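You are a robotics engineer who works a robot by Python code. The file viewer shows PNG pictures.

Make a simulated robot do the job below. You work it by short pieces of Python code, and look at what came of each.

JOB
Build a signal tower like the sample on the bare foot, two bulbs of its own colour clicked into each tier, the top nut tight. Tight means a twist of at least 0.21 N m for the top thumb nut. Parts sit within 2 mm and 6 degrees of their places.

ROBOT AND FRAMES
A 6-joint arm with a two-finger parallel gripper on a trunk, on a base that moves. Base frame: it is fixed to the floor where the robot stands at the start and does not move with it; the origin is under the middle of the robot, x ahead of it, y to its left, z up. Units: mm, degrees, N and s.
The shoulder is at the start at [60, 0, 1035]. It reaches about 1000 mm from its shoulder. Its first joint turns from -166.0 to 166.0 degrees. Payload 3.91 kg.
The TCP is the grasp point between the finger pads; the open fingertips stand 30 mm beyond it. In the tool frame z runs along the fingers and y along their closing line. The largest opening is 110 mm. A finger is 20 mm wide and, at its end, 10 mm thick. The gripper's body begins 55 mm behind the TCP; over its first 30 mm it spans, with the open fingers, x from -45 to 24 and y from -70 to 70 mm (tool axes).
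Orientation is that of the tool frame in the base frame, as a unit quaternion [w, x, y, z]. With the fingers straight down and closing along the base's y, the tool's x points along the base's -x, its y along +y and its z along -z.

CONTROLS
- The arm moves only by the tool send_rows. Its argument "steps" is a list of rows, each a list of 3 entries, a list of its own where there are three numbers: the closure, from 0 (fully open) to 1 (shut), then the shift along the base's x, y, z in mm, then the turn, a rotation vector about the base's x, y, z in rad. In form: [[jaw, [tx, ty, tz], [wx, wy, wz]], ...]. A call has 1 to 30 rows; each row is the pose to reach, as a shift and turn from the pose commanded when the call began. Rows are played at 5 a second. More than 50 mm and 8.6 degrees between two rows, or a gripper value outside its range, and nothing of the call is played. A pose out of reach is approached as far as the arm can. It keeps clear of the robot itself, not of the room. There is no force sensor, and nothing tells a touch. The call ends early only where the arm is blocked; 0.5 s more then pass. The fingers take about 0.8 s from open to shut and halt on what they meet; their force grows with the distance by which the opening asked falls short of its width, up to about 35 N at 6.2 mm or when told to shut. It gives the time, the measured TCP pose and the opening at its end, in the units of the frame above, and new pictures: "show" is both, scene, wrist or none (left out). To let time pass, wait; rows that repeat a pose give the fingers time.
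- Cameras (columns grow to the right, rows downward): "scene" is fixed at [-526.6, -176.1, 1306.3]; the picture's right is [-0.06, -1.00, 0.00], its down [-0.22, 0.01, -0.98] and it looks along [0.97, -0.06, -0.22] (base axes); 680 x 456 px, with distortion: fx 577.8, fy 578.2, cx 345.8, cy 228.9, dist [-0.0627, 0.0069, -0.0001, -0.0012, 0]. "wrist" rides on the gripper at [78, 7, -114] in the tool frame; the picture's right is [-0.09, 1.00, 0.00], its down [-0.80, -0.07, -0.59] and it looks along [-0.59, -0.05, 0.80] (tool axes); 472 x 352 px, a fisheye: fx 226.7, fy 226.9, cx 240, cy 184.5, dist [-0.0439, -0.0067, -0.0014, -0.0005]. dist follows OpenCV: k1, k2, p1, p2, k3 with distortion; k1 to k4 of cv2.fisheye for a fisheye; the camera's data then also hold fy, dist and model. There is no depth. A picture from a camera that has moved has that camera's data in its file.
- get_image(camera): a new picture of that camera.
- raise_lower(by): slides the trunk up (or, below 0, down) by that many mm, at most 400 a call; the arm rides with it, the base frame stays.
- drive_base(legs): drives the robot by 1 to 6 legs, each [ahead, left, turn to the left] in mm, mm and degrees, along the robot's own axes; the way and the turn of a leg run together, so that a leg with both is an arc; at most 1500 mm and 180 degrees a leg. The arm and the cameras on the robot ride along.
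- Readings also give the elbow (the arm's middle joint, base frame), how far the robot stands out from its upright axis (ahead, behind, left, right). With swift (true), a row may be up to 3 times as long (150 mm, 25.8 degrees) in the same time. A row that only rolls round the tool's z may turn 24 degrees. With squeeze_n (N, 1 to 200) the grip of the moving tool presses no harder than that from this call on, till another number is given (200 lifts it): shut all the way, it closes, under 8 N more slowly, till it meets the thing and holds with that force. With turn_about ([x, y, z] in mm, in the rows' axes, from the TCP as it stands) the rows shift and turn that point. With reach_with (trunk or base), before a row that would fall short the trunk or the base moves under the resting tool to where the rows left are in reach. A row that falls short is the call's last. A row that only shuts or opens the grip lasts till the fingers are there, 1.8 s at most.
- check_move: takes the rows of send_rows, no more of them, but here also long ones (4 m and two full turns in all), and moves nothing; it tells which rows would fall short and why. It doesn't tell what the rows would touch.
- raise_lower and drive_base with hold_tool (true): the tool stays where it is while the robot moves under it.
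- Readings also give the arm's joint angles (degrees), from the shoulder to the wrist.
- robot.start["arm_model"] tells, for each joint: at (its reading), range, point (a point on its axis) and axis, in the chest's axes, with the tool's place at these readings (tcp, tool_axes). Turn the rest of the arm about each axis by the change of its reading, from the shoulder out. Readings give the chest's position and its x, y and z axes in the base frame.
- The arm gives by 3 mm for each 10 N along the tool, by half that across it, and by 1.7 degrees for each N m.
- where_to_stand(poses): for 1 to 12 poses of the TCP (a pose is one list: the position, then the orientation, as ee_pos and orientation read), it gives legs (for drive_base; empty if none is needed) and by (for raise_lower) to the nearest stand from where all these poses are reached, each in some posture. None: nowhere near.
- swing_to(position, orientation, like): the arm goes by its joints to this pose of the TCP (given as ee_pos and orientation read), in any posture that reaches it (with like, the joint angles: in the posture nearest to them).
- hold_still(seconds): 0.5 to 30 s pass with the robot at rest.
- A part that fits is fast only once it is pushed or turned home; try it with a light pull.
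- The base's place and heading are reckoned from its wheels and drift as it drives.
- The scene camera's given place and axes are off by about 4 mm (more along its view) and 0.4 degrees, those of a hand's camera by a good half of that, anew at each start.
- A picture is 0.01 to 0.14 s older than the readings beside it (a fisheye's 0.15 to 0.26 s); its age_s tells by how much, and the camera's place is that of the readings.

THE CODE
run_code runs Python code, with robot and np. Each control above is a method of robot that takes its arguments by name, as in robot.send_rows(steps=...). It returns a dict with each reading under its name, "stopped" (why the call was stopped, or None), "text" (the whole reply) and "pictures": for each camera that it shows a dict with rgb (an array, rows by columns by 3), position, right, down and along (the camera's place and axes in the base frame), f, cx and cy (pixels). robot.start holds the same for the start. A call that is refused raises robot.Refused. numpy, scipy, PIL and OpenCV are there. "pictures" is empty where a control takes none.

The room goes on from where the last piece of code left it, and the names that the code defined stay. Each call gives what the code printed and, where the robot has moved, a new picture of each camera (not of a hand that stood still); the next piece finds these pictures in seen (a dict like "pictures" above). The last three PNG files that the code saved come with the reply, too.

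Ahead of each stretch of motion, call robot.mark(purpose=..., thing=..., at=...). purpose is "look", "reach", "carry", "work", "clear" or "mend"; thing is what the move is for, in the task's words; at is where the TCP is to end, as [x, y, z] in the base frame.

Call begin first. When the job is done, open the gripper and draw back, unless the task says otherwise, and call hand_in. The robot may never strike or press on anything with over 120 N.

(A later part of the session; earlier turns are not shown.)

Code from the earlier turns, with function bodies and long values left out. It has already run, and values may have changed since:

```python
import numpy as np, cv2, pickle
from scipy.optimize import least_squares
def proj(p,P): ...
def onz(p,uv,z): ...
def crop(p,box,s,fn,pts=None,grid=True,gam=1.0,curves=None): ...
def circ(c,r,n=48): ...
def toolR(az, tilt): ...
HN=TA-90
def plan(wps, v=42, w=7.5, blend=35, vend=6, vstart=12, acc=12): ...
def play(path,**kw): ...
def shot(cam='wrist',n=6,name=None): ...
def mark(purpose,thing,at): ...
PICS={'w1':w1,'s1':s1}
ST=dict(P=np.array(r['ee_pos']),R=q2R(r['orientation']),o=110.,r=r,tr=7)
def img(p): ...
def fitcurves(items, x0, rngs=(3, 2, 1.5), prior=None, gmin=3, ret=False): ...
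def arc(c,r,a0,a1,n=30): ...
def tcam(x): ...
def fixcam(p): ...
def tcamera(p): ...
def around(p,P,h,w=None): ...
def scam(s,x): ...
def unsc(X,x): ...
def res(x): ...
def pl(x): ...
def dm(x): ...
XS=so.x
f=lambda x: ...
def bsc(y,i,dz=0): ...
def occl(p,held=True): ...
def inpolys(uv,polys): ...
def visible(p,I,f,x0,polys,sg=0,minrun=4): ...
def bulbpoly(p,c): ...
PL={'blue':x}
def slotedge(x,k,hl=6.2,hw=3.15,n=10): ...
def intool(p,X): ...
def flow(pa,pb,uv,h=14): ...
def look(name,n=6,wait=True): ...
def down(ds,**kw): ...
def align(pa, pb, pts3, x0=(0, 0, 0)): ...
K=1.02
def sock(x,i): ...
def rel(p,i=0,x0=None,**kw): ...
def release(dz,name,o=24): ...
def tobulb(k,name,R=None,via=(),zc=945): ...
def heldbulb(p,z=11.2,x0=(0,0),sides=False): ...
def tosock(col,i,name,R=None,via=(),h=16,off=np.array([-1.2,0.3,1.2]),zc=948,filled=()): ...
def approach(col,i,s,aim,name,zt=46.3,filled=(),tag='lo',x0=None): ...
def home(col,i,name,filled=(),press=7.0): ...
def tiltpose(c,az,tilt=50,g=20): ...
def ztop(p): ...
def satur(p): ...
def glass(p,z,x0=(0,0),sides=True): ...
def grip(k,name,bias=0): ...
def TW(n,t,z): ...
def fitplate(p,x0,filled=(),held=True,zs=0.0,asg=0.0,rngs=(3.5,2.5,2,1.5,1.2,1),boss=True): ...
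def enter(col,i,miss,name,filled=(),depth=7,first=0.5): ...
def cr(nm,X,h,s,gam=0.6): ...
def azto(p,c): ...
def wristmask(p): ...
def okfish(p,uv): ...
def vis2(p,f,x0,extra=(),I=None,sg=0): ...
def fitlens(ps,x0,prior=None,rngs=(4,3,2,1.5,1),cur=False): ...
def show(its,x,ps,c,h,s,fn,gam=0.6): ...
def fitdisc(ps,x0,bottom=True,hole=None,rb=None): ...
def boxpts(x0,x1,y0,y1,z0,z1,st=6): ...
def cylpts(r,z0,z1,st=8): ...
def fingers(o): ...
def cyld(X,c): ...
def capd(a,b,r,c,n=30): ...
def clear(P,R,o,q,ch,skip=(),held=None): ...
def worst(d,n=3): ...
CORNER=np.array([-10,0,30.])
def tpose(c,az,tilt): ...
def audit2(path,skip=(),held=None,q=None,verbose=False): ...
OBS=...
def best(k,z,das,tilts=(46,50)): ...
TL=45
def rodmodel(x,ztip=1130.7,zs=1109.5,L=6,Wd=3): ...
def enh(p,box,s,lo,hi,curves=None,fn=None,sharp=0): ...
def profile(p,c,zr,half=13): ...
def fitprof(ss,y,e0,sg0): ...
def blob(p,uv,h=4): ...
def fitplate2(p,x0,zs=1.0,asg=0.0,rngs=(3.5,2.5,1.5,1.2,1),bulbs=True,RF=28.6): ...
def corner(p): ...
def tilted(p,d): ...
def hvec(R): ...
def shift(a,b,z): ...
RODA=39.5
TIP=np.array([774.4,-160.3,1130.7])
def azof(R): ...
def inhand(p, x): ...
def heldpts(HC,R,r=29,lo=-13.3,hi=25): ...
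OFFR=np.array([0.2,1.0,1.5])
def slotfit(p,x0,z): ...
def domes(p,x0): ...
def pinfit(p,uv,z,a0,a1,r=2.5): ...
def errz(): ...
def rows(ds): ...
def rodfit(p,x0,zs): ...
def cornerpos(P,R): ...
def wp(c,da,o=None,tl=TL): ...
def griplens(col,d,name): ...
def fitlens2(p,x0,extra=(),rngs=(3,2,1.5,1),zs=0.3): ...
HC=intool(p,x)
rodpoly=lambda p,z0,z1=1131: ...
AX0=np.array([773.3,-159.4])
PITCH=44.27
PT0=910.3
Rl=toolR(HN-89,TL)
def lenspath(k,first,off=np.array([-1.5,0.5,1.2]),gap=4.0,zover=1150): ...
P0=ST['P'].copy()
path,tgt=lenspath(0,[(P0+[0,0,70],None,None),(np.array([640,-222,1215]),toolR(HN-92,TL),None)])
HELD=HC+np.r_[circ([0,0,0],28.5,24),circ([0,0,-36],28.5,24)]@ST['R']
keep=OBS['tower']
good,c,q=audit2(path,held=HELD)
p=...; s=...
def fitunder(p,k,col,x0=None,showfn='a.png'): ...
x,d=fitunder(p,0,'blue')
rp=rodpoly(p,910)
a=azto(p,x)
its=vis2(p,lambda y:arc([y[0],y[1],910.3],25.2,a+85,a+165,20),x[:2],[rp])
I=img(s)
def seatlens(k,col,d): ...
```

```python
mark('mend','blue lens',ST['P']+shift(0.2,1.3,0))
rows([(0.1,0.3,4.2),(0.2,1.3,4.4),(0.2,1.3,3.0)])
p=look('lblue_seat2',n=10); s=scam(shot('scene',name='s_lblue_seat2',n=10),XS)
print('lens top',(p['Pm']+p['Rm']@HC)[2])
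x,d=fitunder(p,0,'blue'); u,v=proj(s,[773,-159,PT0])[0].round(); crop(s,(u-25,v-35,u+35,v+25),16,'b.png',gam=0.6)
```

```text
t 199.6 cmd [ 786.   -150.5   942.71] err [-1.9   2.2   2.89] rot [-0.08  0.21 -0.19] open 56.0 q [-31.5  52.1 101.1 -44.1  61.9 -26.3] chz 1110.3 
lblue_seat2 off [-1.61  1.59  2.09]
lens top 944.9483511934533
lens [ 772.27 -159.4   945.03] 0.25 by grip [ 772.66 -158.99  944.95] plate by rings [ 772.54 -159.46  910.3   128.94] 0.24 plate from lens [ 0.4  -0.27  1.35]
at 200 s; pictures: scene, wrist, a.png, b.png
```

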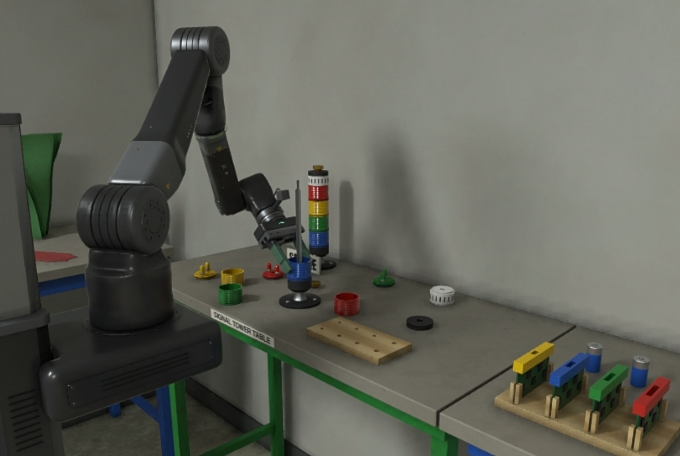

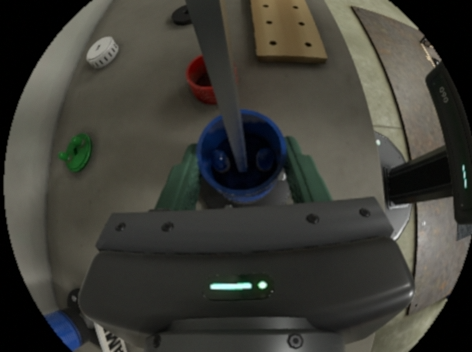

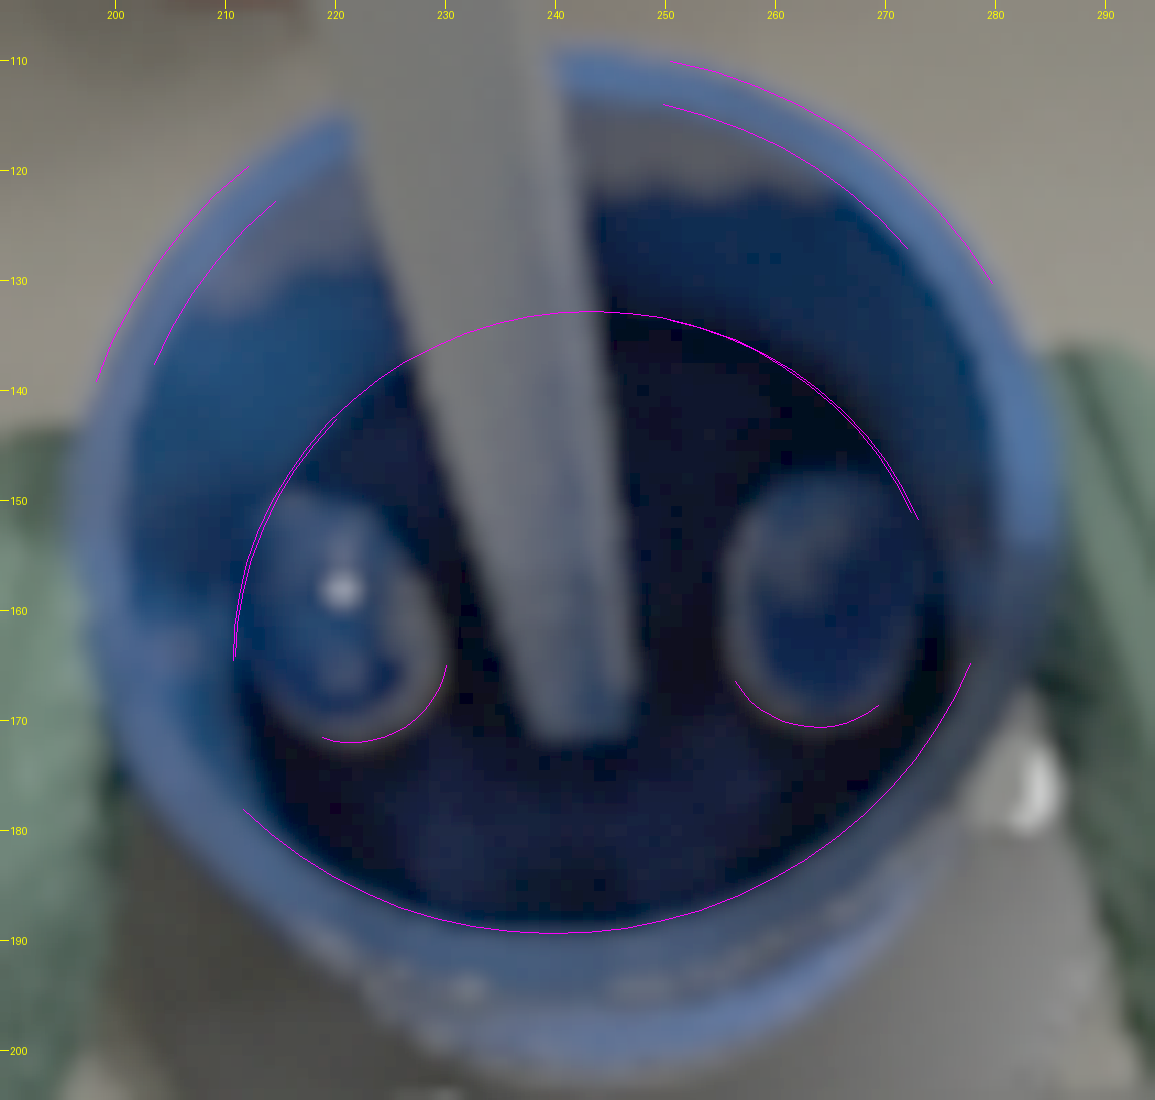

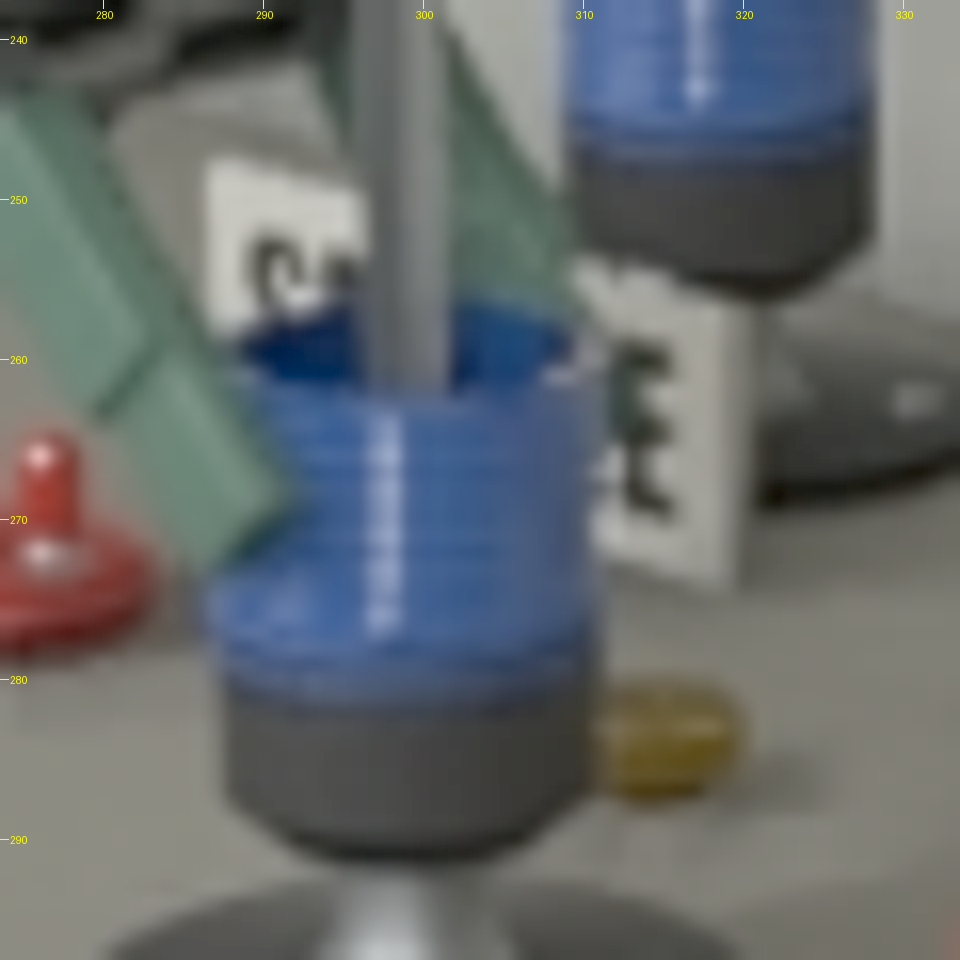

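```python
import inspect
print(ST['r']['ee_pos'],errz())
mark('carry','blue lens',ST['P']+[0,0,-3])
rows([(0,0,-1.5),(0,0,-3.0)])
p=look('lblue_seat2',n=10); s=scam(shot('scene',name='s_lblue_seat2',n=10),XS)
print('lens top',(p['Pm']+p['Rm']@HC)[2],'seat',PT0-3.1+36,'errz',errz())
x,d=fitunder(p,0,'blue'); u,v=proj(s,[773,-159,PT0])[0].round()
crop(s,(u-25,v-35,u+35,v+25),16,'b.png',gam=0.6)
```

```text
[784.2, -148.3, 945.5] 2.791836626515874
t 200.7 cmd [ 786.   -150.5   939.71] err [-0.6   2.4   3.29] rot [-0.6   0.28 -0.12] open 56.4 q [-31.6  52.4 101.1 -44.6  62.  -25.5] chz 1110.6 
lblue_seat2 off [-1.14  1.72  3.01]
lens top 942.9294407777252 seat 943.1999999999999 errz 3.291836626515874
lens [ 772.83 -159.14  943.35] 0.28 by grip [ 773.15 -158.88  942.93] plate by rings [ 773.19 -159.61  910.3   129.09] 0.29 plate from lens [ 0.46 -0.59  3.37]
at 201 s; pictures: scene, wrist, a.png, b.png
```

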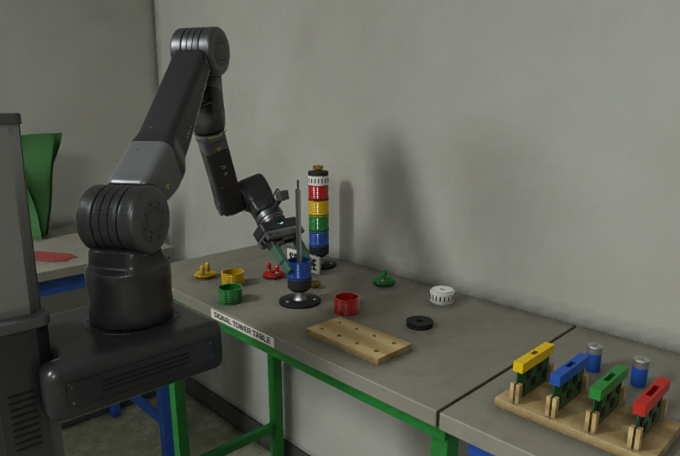

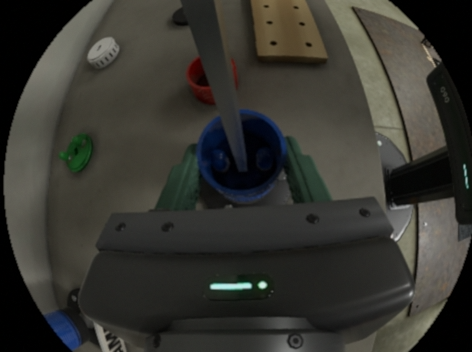

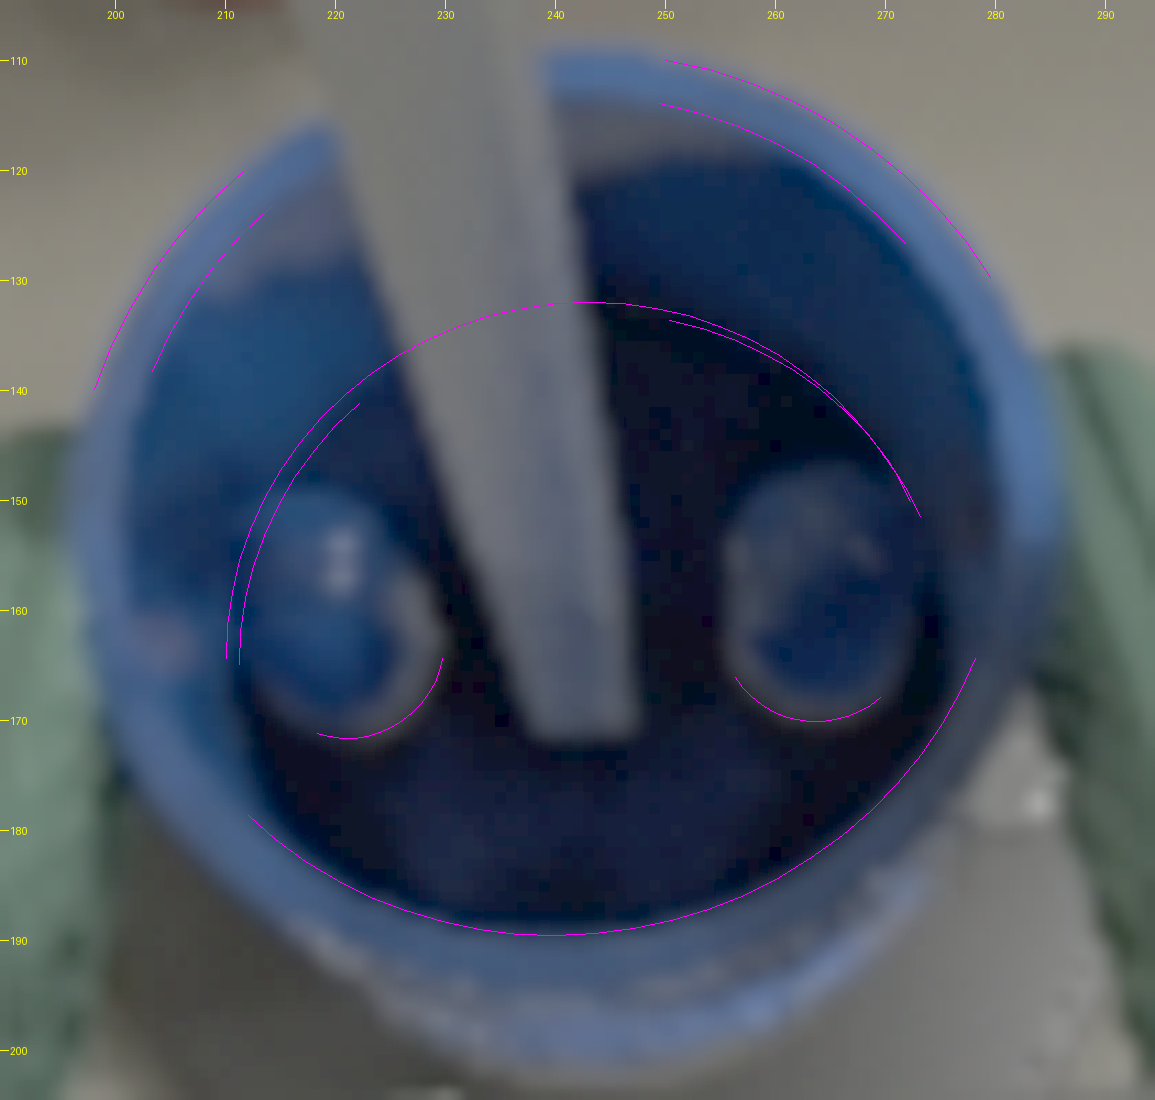

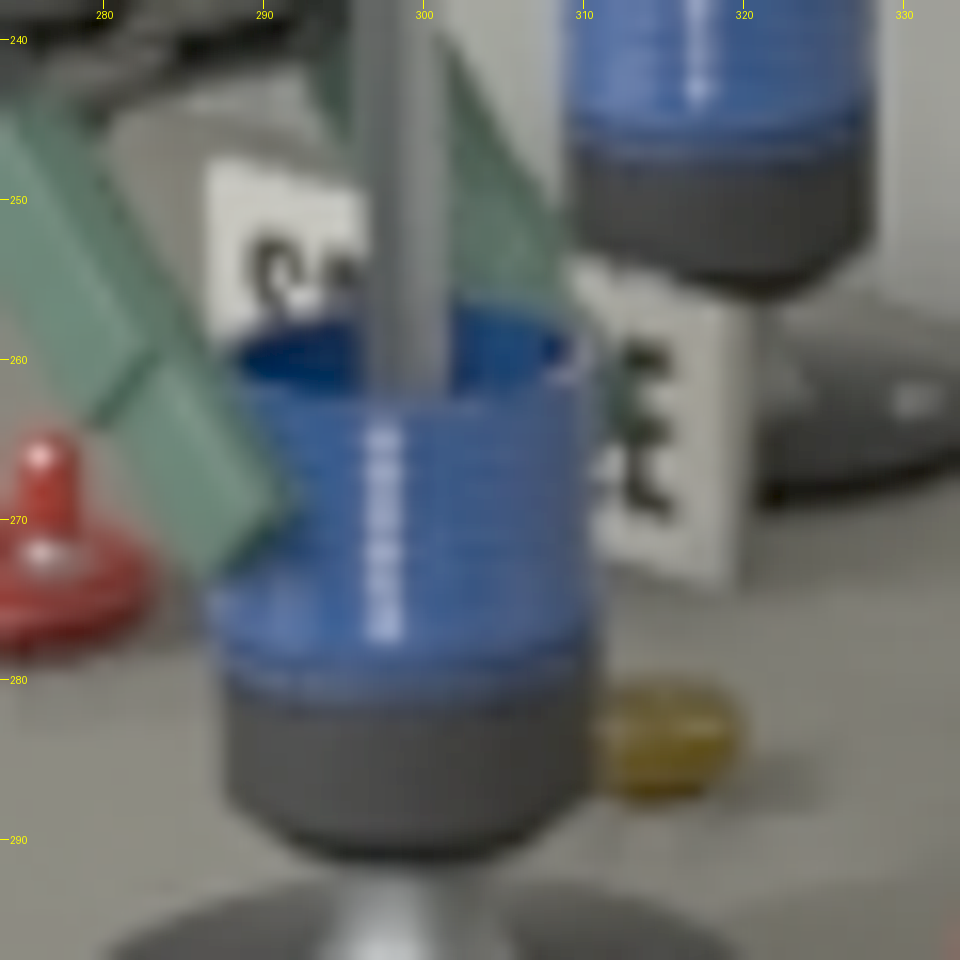

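```python
OBS['tower'][1]=(773,-159.3,29,943.5)
P0=ST['P'].copy(); R0=ST['R'].copy()
print(PL, CORNER)
g=PL['green']
Pg,Rg=tpose([g[0],g[1],856.5],HN-68,TL)
back=P0+[0,0,1.8]-R0[:,2]*62
for mid in ([875,-170,990],[870,-150,1000],[885,-190,975]):
    path=plan([(back,R0,76),(np.array(mid,float),toolR(HN-82,TL),76),(Pg+[0,0,75]-hvec(Rg)*25,Rg,76),(Pg,Rg,76)],blend=40,vstart=8,vend=5)
    print(mid,len(path),audit2(path[3:],skip=('p_green',)))
```

```text
{'blue': array([ 665.3, -565.3,  853.2,   -4.1]), 'green': array([ 889.6, -376.8,  852.8,  -15.6]), 'red': array([976.2, -88.3, 852.8,  45.5]), 'yellow': array([990.8,  96.9, 852.7, -13.6])} [-10.   0.  30.]
rows 10 ok True [('tower', 25), ('wall', 26), ('sample', 28), ('p_green', 49), ('table', 52)] qend [-16.  70.  70. -61.  53. -52.] max dq [ 4.  3. 12.  4.  8. 11.]
[875, -170, 990] 13 (True, np.float64(25.031532498356235), array([-15.79,  70.34,  70.  , -61.11,  53.23, -52.26]))
rows 10 ok True [('wall', 26), ('sample', 28), ('tower', 32), ('p_green', 49), ('table', 52)] qend [-16.  70.  70. -61.  53. -52.] max dq [ 4.  3. 11.  4.  8. 12.]
[870, -150, 1000] 13 (True, np.float64(25.927486098539475), array([-15.79,  70.34,  70.  , -61.11,  53.23, -52.26]))
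rows 10 ok True [('tower', 17), ('wall', 26), ('sample', 28), ('p_green', 49), ('table', 52)] qend [-16.  70.  70. -61.  53. -52.] max dq [ 4.  3. 12.  3.  7. 10.]
[885, -190, 975] 13 (True, np.float64(16.993783109279438), array([-15.79,  70.34,  70.  , -61.11,  53.23, -52.26]))
at 201 s; pictures: none, as the robot has not moved
```

```python
mid=np.array([870,-150,1000.])
mark('clear','blue lens',back)
play([(P0+[0,0,1.6],R0,0),(P0+[0,0,1.6],R0,76)])
path=plan([(back,R0,76),(mid,toolR(HN-82,TL),76),(Pg+[0,0,75]-hvec(Rg)*25,Rg,76),(Pg,Rg,76)],blend=40,vstart=8,vend=5)
mark('reach','green plate',Pg)
play(path)
p=look('pgreen_pre',n=8); p['col']='green'
x,rms,cs=fitplate2(p,PL['green'].copy(),0.3); print(x,rms,tilted(p,x[:3]-corner(p)))
crop(p,(180,95,305,210),8,'a.png',gam=0.6,curves=cs)
```

```text
t 202.0 cmd [ 786.   -150.5   941.31] err [-1.3   2.4   1.59] rot [-0.08  0.21 -0.19] open 76.0 q [-31.5  52.3 101.2 -44.3  61.9 -26. ] chz 1110.4 
t 205.0 cmd [ 896.13 -364.26  884.78] err [ 0.27  0.16 -0.38] rot [0.01 0.15 0.07] open 76.0 q [-15.9  70.   70.3 -61.1  53.3 -52.3] chz 1109.6 
pgreen_pre off [-0.3  -0.97 -0.28]
[ 888.63 -377.85  852.72  -15.93] 0.3574133433534675 [ 0.39  0.47 -3.49]
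at 206 s; pictures: scene, wrist, a.png
```

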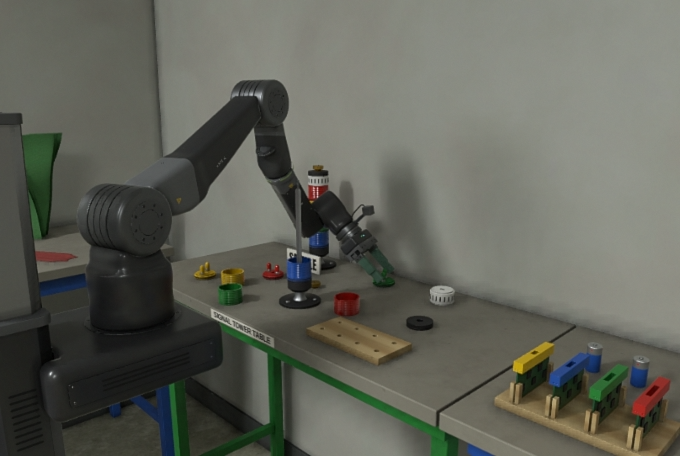

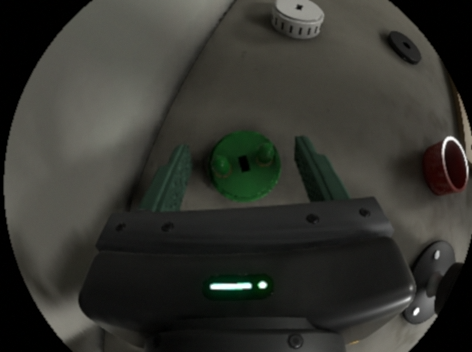

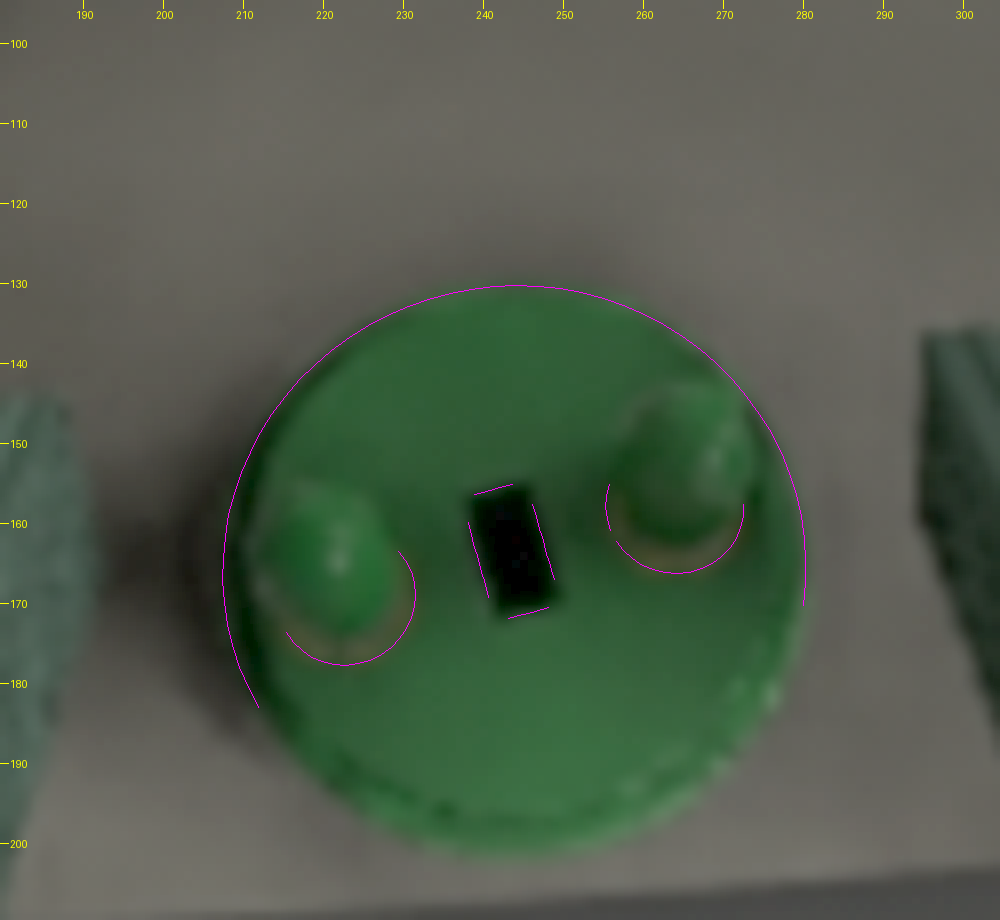

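```python
def gripplate(col,d,name,x,top=10.3,sq=20):
    P0=ST['P'].copy(); R=ST['R']; dz=d[2]-top; tgt=P0+shift(d[0],d[1],dz)
    mark('reach',name,tgt)
    play([(P0+shift(d[0],d[1],dz*0.5),R,73),(P0+shift(d[0],d[1],dz*0.9),R,69),(tgt,R,66),(tgt,R,0)],squeeze_n=sq)
    p=look(f'p{col}_grip',n=10); p['col']=col; ST['w']=ST['r']['opening']; print('opening',ST['w'])
    return p
d=tilted(p,x[:3]-corner(p))
p=gripplate('green',d,'green plate',x)
x,rms,cs=fitplate2(p,x,0.3); print(x,rms,tilted(p,x[:3]-corner(p)))
print('domes',domes(p,x),'slot',slotfit(p,x,x[2]))
HC,dsl=inhand(p,x); print(HC,dsl)
crop(p,(190,105,295,205),10,'a.png',gam=0.6,curves=cs)
```

```text
t 207.3 cmd [ 895.53 -364.38  870.99] err [-0.83 -0.52  0.91] rot [ 0.11 -0.21  0.12] open 55.1 q [-15.7  71.1  70.3 -61.9  52.4 -51.1] chz 1109.6 
pgreen_grip off [-0.42 -1.56  0.93]
opening 55.1
[ 888.15 -379.43  853.42  -12.23] 0.30015960431118693 [ 1.14 -0.01  9.84]
domes (np.float64(-14.400186270406708), np.float64(33.83334773406432), array([ 887.46, -379.25])) slot (array([ 887.98, -379.37,  -12.4 ]), 0.377008441206148)
[-2.26 -0.01 23.82] 15.137348985375752
at 208 s; pictures: scene, wrist, a.png
```

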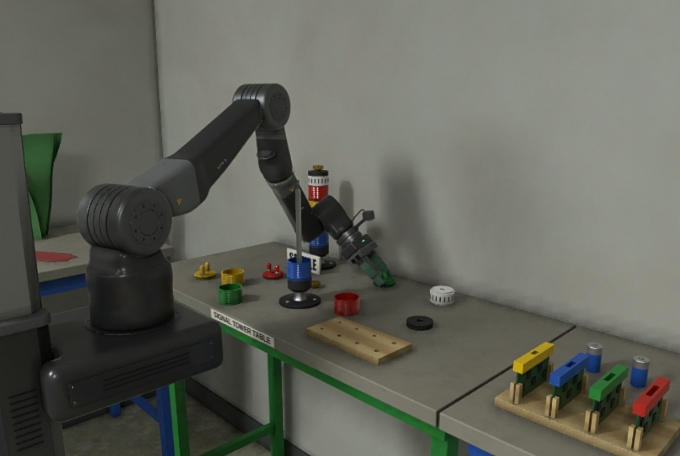

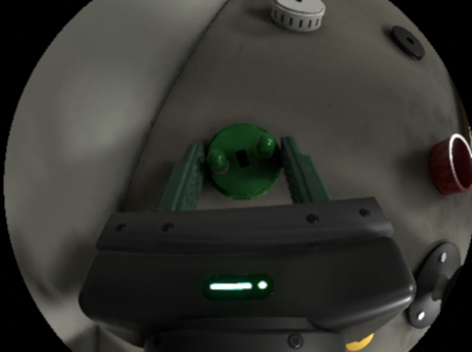

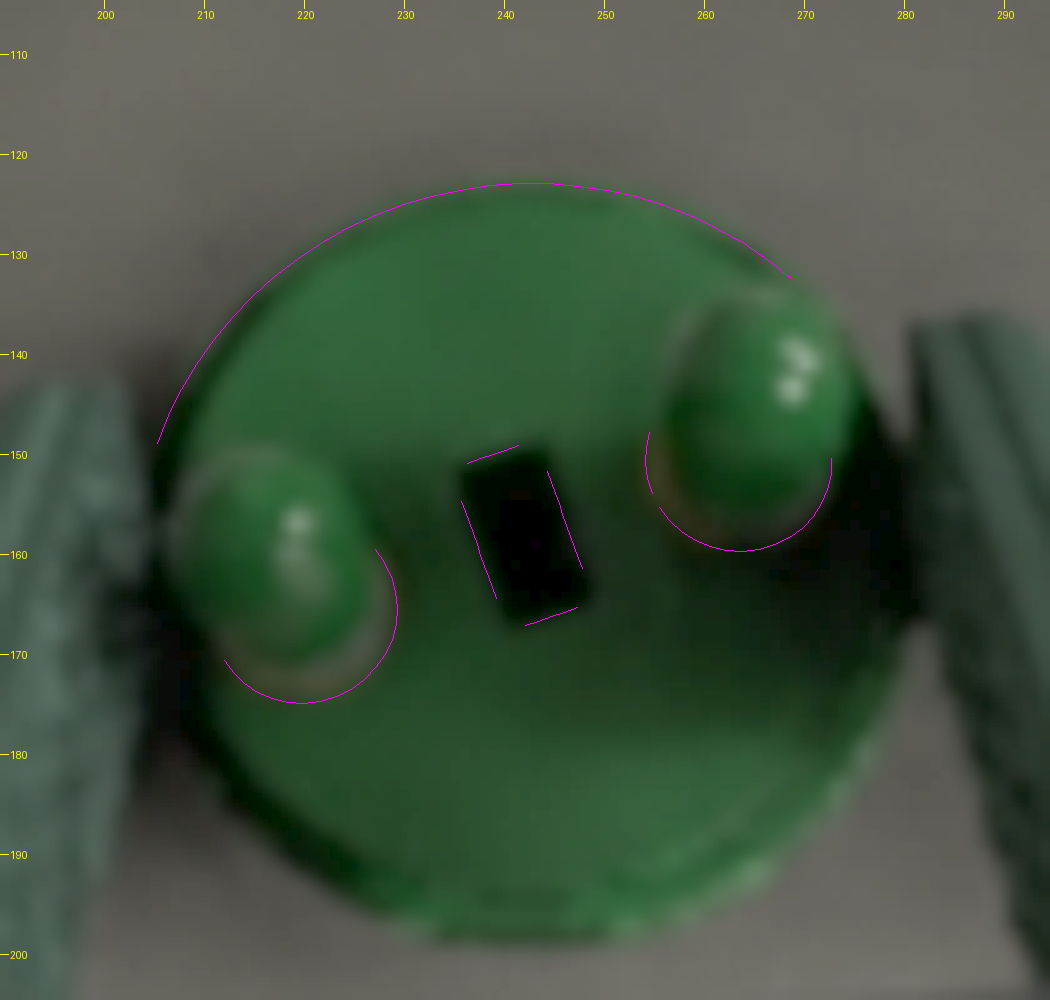

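```python
print([k for k in PICS if 'pblue' in k or 'blue' in k])
def rect(p,c,h=32,s=0.1,ang=0):
    g=np.arange(-h,h+1e-6,s); A,B=np.meshgrid(g,g)
    e1=np.array([np.cos(np.radians(ang)),np.sin(np.radians(ang)),0]); e2=np.array([-e1[1],e1[0],0])
    X=np.array(c[:3])+(-B.reshape(-1,1))*e1+(-A.reshape(-1,1))*e2   # up = e1
    uv=proj(p,X).astype(np.float32).reshape(len(g),len(g),2)
    return cv2.remap(img(p).astype(np.float32),uv[...,0],uv[...,1],cv2.INTER_CUBIC),g
from scipy.special import erf
def slotarea(p,x,ch_=1,hl=6.32,hw=3.21):
    # area fit of a blurred dark rectangle on a sloping background
    u0,v0=proj(p,x[:3])[0]; U,V=np.meshgrid(np.arange(int(u0)-13,int(u0)+14),np.arange(int(v0)-15,int(v0)+16)); uv=np.c_[U.ravel(),V.ravel()].astype(float)
    W=np.array([onz(p,q,x[2]) for q in uv])[:,:2]; I=img(p); val=(I[...,ch_] if ch_<3 else I.mean(2))[V.ravel(),U.ravel()].astype(float)
    a=np.radians(x[3]+90); e1=np.array([np.cos(a),np.sin(a)]); e2=np.array([-e1[1],e1[0]])
    m=(abs((W-x[:2])@e1)<hl+2.6)&(abs((W-x[:2])@e2)<hw+2.6); W=W[m]; val=val[m]
    def mod(y):
        a=np.radians(y[2]+90); e1=np.array([np.cos(a),np.sin(a)]); e2=np.array([-e1[1],e1[0]]); l=(W-y[:2])@e1; w=(W-y[:2])@e2
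        M=0.25*(erf((y[3]-l)/y[5])+erf((y[3]+l)/y[5]))*(erf((y[4]-w)/y[5])+erf((y[4]+w)/y[5]))
        A=np.c_[(1-M),(1-M)*l,(1-M)*w,(1-M)*l*w,(1-M)*l*l,M,M*l]
        co=np.linalg.lstsq(A,val,rcond=None)[0]; return A@co-val
    r=least_squares(mod,[x[0],x[1],x[3],hl,hw,0.9],x_scale=[1,1,5,1,1,1]); return r.x,np.sqrt((r.fun**2).mean())
print('grip',slotarea(p,x))
pp=fixcam(PICS['pgreen_pre']) if 'Pm' not in PICS['pgreen_pre'] else PICS['pgreen_pre']
print('pre',slotarea(pp,np.array([888.63,-377.85,852.72,-15.93])),domes(pp,np.array([888.63,-377.85,852.72,-15.93])))
from PIL import Image
Ir,g=rect(p,x,h=30,s=0.06,ang=x[3]+90)
Ir=(255*(np.clip(Ir,0,255)/140).clip(0,1)**0.7).astype(np.uint8).copy()
for sx in (-3.2,3.2): cv2.line(Ir,(int((sx+30)/0.06),300),(int((sx+30)/0.06),700),(255,0,255),1)
cv2.line(Ir,(0,500),(1000,500),(255,0,255),1)
Image.fromarray(Ir).save('a.png')
```

```text
['blue1_hi', 'blue1_lo', 'blue1_in', 'blue1_home', 's_blue1_home', 'blue1_pull', 's_blue1_pull', 'lblue_grip', 'lblue_seat', 's_lblue_seat', 'lblue_seat2', 's_lblue_seat2']
grip (array([ 887.95, -379.27,  -12.61,    6.14,    3.47,    0.96]), np.float64(1.3333356315093714))
pre (array([ 888.41, -377.89,  -16.37,    6.03,    3.23,    1.  ]), np.float64(1.617231889800495)) (np.float64(-16.683927156355583), np.float64(34.48687988839355), array([ 887.99, -377.8 ]))
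at 208 s; pictures: a.png
```

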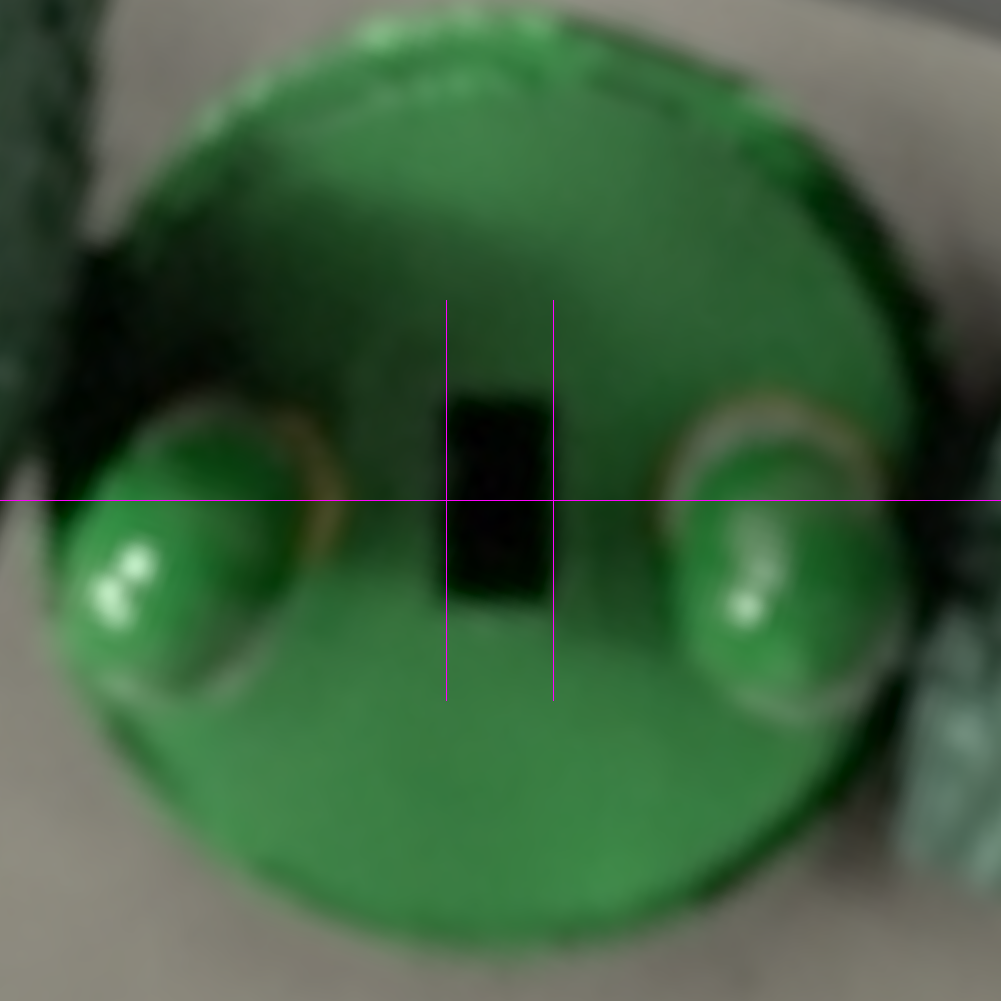

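```python
x[3]=-12.5; x[:2]=[888.05,-379.35]; HC,dsl=inhand(p,x); print(HC,dsl,TIP,OFFR,RODA)
OBS.pop('p_green',None)
Rl=toolR(RODA-180-dsl,TL)
def hoverP(HC,Rl,h=13.3,gap=5): return np.array(TIP,float)+[0,0,gap+h]-Rl@HC-OFFR
Ph=hoverP(HC,Rl); P0=ST['P'].copy(); R0=ST['R'].copy(); print(Ph)
held=heldpts(HC,R0)
for m1,m2 in [([870,-300,1080],[28,-22,22]),([860,-290,1100],[25,-25,20])]:
    path=plan([(P0+[0,0,60],R0,None),(np.array(m1,float),toolR(HN-88,TL),None),(Ph+m2,Rl,None),(Ph+[0,0,10],Rl,None),(Ph,Rl,None)],blend=40,vstart=6,vend=4)
    print(len(path),audit2(path[1:],held=held))
    print([(np.round(P+R@HC,0).tolist()) for P,R,o in path[-7:]])
```

```text
[-2.28  0.11 23.8 ] 14.869519648001358 [ 774.4 -160.3 1130.7] [0.2 1.  1.5] 39.5
[ 788.08 -155.06 1165.94]
rows 14 ok True [('tower', 19), ('sample', 29), ('wall', 33), ('table', 71), ('sign', 81)] qend [-29.  34.  84. -31.  96. -39.] max dq [2. 4. 4. 5. 6. 3.]
15 (True, np.float64(19.326246989331235), array([-29.07,  33.68,  84.26, -30.57,  95.96, -39.41]))
[[832.0, -251.0, 1112.0], [819.0, -222.0, 1137.0], [809.0, -198.0, 1157.0], [796.0, -179.0, 1166.0], [782.0, -168.0, 1161.0], [774.0, -161.0, 1154.0], [774.0, -161.0, 1148.0]]
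rows 14 ok True [('tower', 19), ('sample', 32), ('wall', 33), ('table', 71), ('sign', 80)] qend [-29.  34.  84. -31.  96. -39.] max dq [2. 4. 4. 4. 6. 3.]
15 (True, np.float64(18.860174612180767), array([-29.07,  33.68,  84.26, -30.57,  95.96, -39.41]))
[[830.0, -257.0, 1114.0], [817.0, -227.0, 1137.0], [806.0, -202.0, 1156.0], [794.0, -182.0, 1164.0], [781.0, -168.0, 1160.0], [774.0, -161.0, 1154.0], [774.0, -161.0, 1148.0]]
at 208 s; pictures: none, as the robot has not moved
```

```python
TIP=np.array([774.8,-160.1,1130.8]); OFFR=np.array([0,0.3,0.5])
Ph=hoverP(HC,Rl)
path=plan([(P0+[0,0,60],R0,None),(np.array([870,-300,1080.]),toolR(HN-88,TL),None),(Ph+[28,-22,22],Rl,None),(Ph+[0,0,10],Rl,None),(Ph,Rl,None)],blend=40,vstart=6,vend=4)
mark('carry','green plate',Ph)
play(path)
p=look('pgreen_hover',n=10); p['col']='green'
def heldx(p,HC,dsl): return np.r_[p['Pm']+p['Rm']@HC,azof(p['Rm'])+dsl+90]
xh=heldx(p,HC,dsl); print('by grip',xh)
x,rms,cs=fitplate2(p,xh,1.0); print(x,rms,inhand(p,x))
crop(p,(190,105,295,205),10,'a.png',gam=0.6,curves=cs)
crop(p,(228,143,258,173),30,'b.png',gam=0.6,curves=cs+[proj(p,circ(TIP,2.5,24))])
```

```text
t 211.3 cmd [ 788.68 -154.16 1167.04] err [0.92 0.86 1.96] rot [-0.01  0.36 -0.05] open 55.1 q [-29.3  33.6  83.8 -30.5  96.8 -39.6] chz 1108.9 
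pgreen_hover off [0.01 0.85 2.19]
by grip [ 774.69 -159.54 1150.88  -50.68]
[ 775.44 -159.37 1152.75  -51.9 ] 0.3891979571380783 (array([-1.48, -0.04, 21.94]), np.float64(13.6459161009642))
at 212 s; pictures: scene, wrist, a.png, b.png
```

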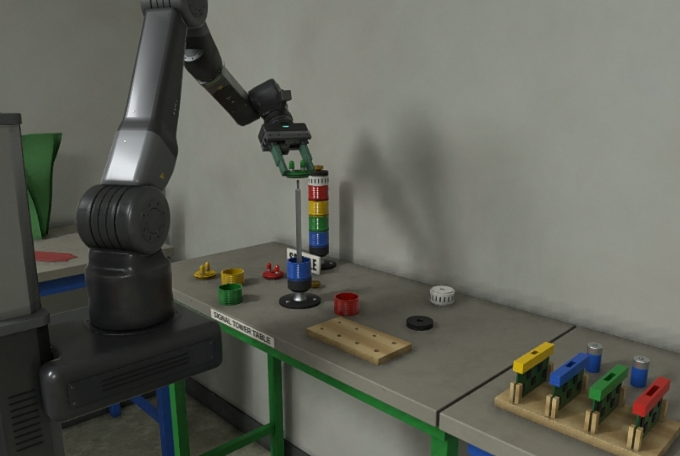

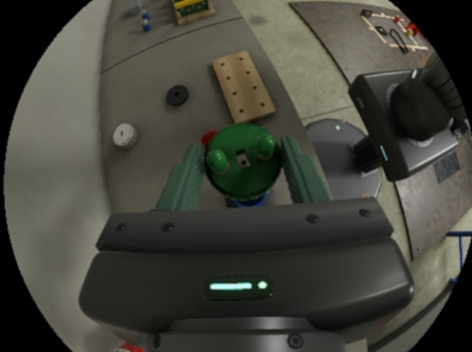

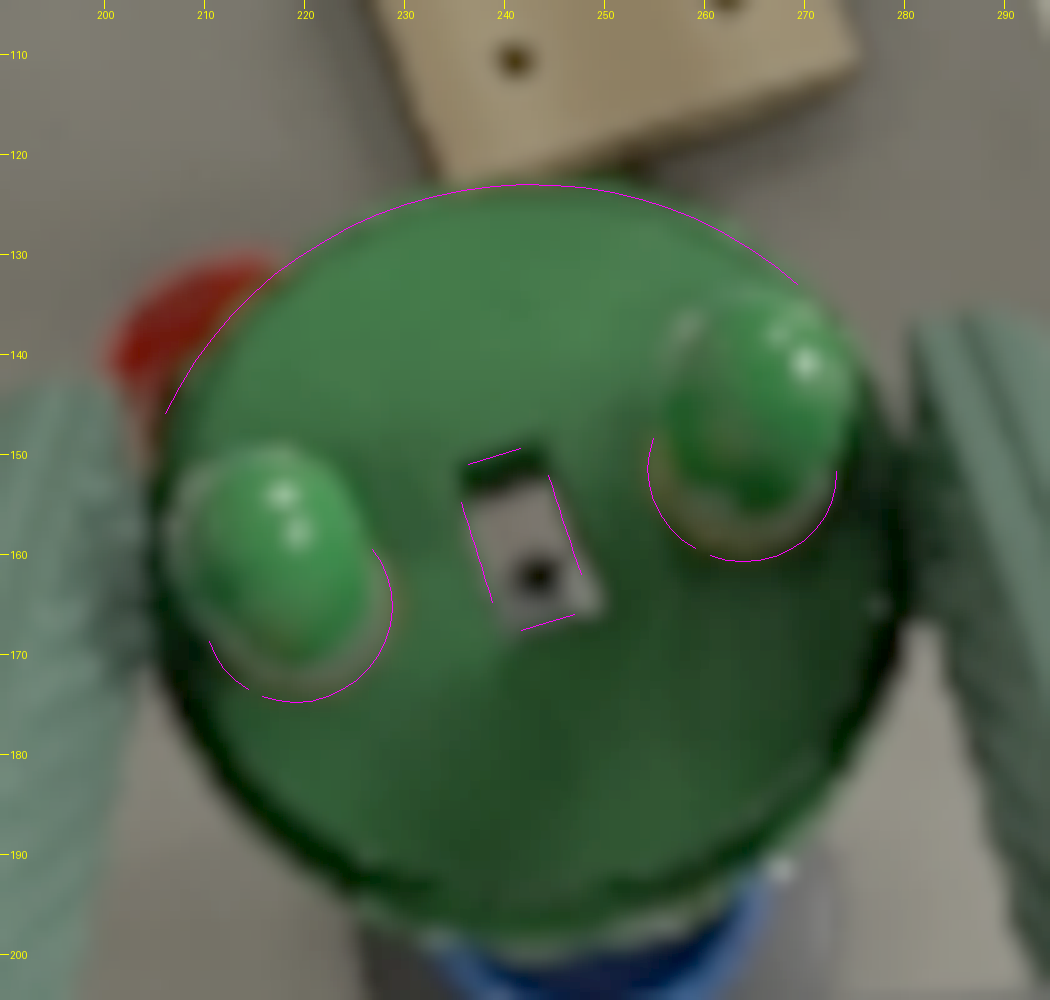

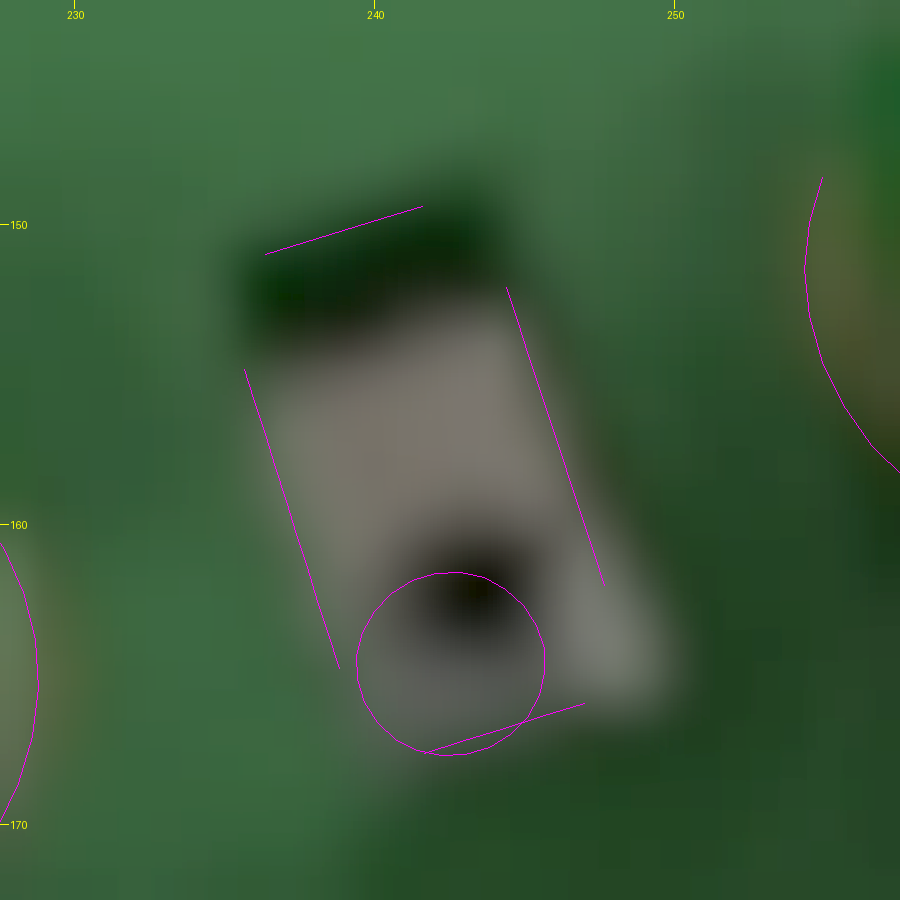

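```python
ks=list(PICS); print(ks[-30:])
```

```text
['s_red1_pull', 'rod0', 's_rod0', 'pb_pre', 's_pb_pre', 'pb_grip', 's_pb_grip', 'pb_top', 's_pb_top', 'pb_pin', 's_pb_pin', 'pb_sh', 's_pb_sh', 'pb_low', 's_pb_low', 'pb_seat', 's_pb_seat', 'pb_rel', 's_pb_rel', 'lb_pre', 'lblue_grip', 'lb_low', 's_lb_low', 'lblue_seat', 's_lblue_seat', 'lblue_seat2', 's_lblue_seat2', 'pgreen_pre', 'pgreen_grip', 'pgreen_hover']
at 212 s; pictures: none, as the robot has not moved
```

```python
ims=[]
for k in ['pb_top','pb_pin','pb_sh','pgreen_hover']:
    q=PICS[k]; q=q if 'Pm' in q else fixcam(q)
    enh(q,(228,143,258,173),16,0,150,curves=[proj(q,circ(TIP,2.5,24))],fn='t.png',sharp=0.8); ims.append(np.array(Image.open('t.png').convert('RGB')))
    print(k,q['Pm'],azof(q['Rm']))
Image.fromarray(np.vstack([np.hstack(ims[:2]),np.hstack(ims[2:])])).save('a.png')
import os; os.remove('t.png')
s=scam(shot('scene',name='s_pgreen_hover',n=10),XS)
u,v=proj(s,TIP)[0].round(); crop(s,(u-25,v-30,u+25,v+20),18,'b.png',gam=0.7)
```

```text
pb_top [ 784.86 -152.72 1165.47] -138.80250646938399
pb_pin [ 783.65 -152.05 1143.95] -138.85175840630737
pb_sh [ 784.37 -150.53 1136.35] -138.76012181254904
pgreen_hover [ 788.69 -153.3  1169.23] -155.5500751589722
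at 212 s; pictures: a.png, b.png
```

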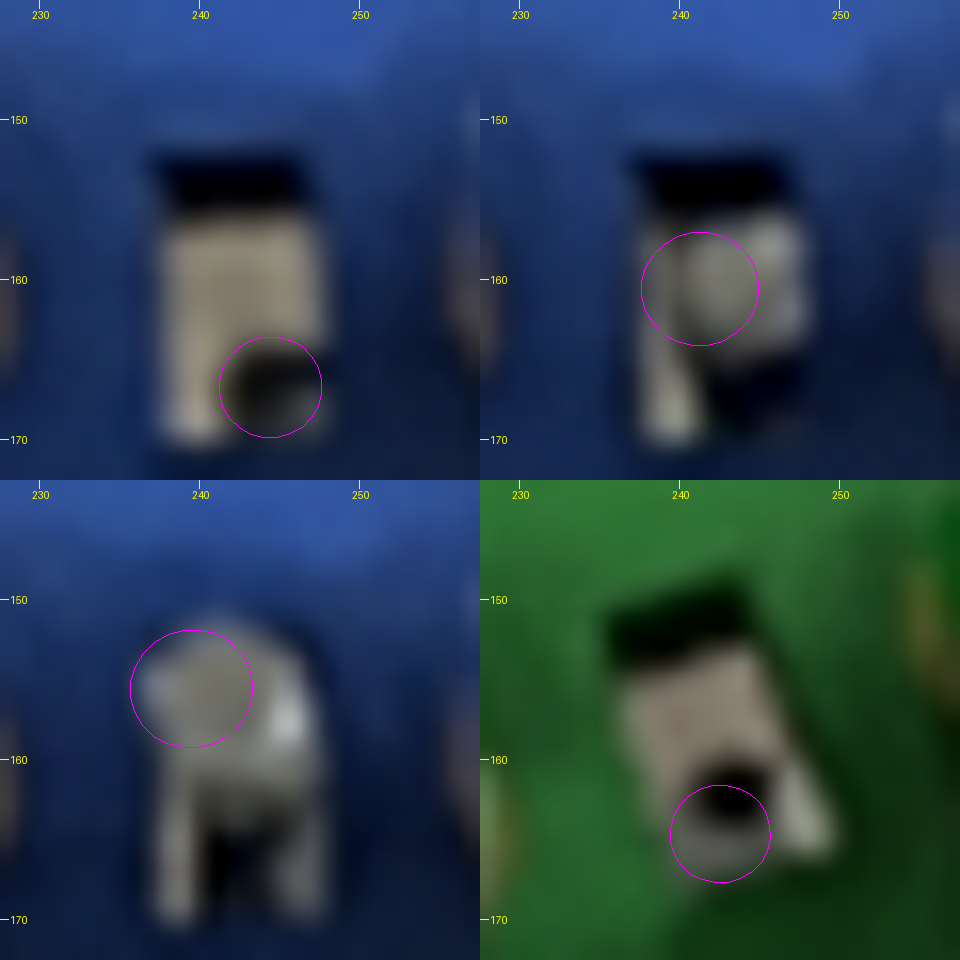

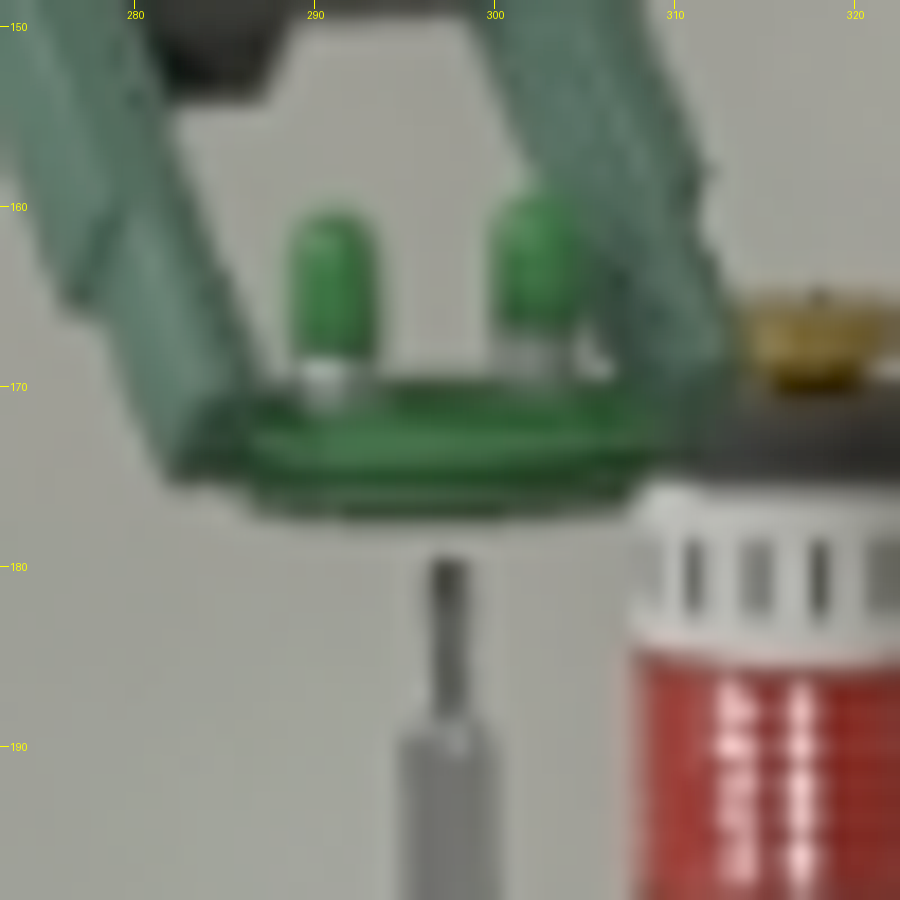

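```python
pin=onz(p,(243.1,163.4),1130.8); print(pin)
y,rms,c=pinfit(p,(243.1,163.4),1130.8,azof(p['Rm'])-75,azof(p['Rm'])+60); print(y,rms)
e1=np.array([np.cos(np.radians(RODA)),np.sin(np.radians(RODA)),0]); e2=np.array([-e1[1],e1[0],0])
for q in (pin,y): print((q-xh[:3])@e1,(q-xh[:3])@e2,tilted(p,q-xh[:3]))
crop(p,(228,143,258,173),30,'b.png',gam=0.6,curves=[c,proj(p,circ(y,2.5,24))]+[proj(p,slotedge(xh,k)) for k in range(4)]+[proj(p,slotedge(xh-[0,0,13.3,0],k)) for k in range(4)])
```

```text
[ 773.69 -160.05 1130.8 ]
[ 773.59 -160.04 1130.8 ] 0.1727203879074767
-1.08895494226014 0.24117959672564582 [  1.11  -0.11 -20.08]
-1.1634673119333767 0.31056563716169133 [  1.2   -0.06 -20.08]
at 212 s; pictures: b.png
```

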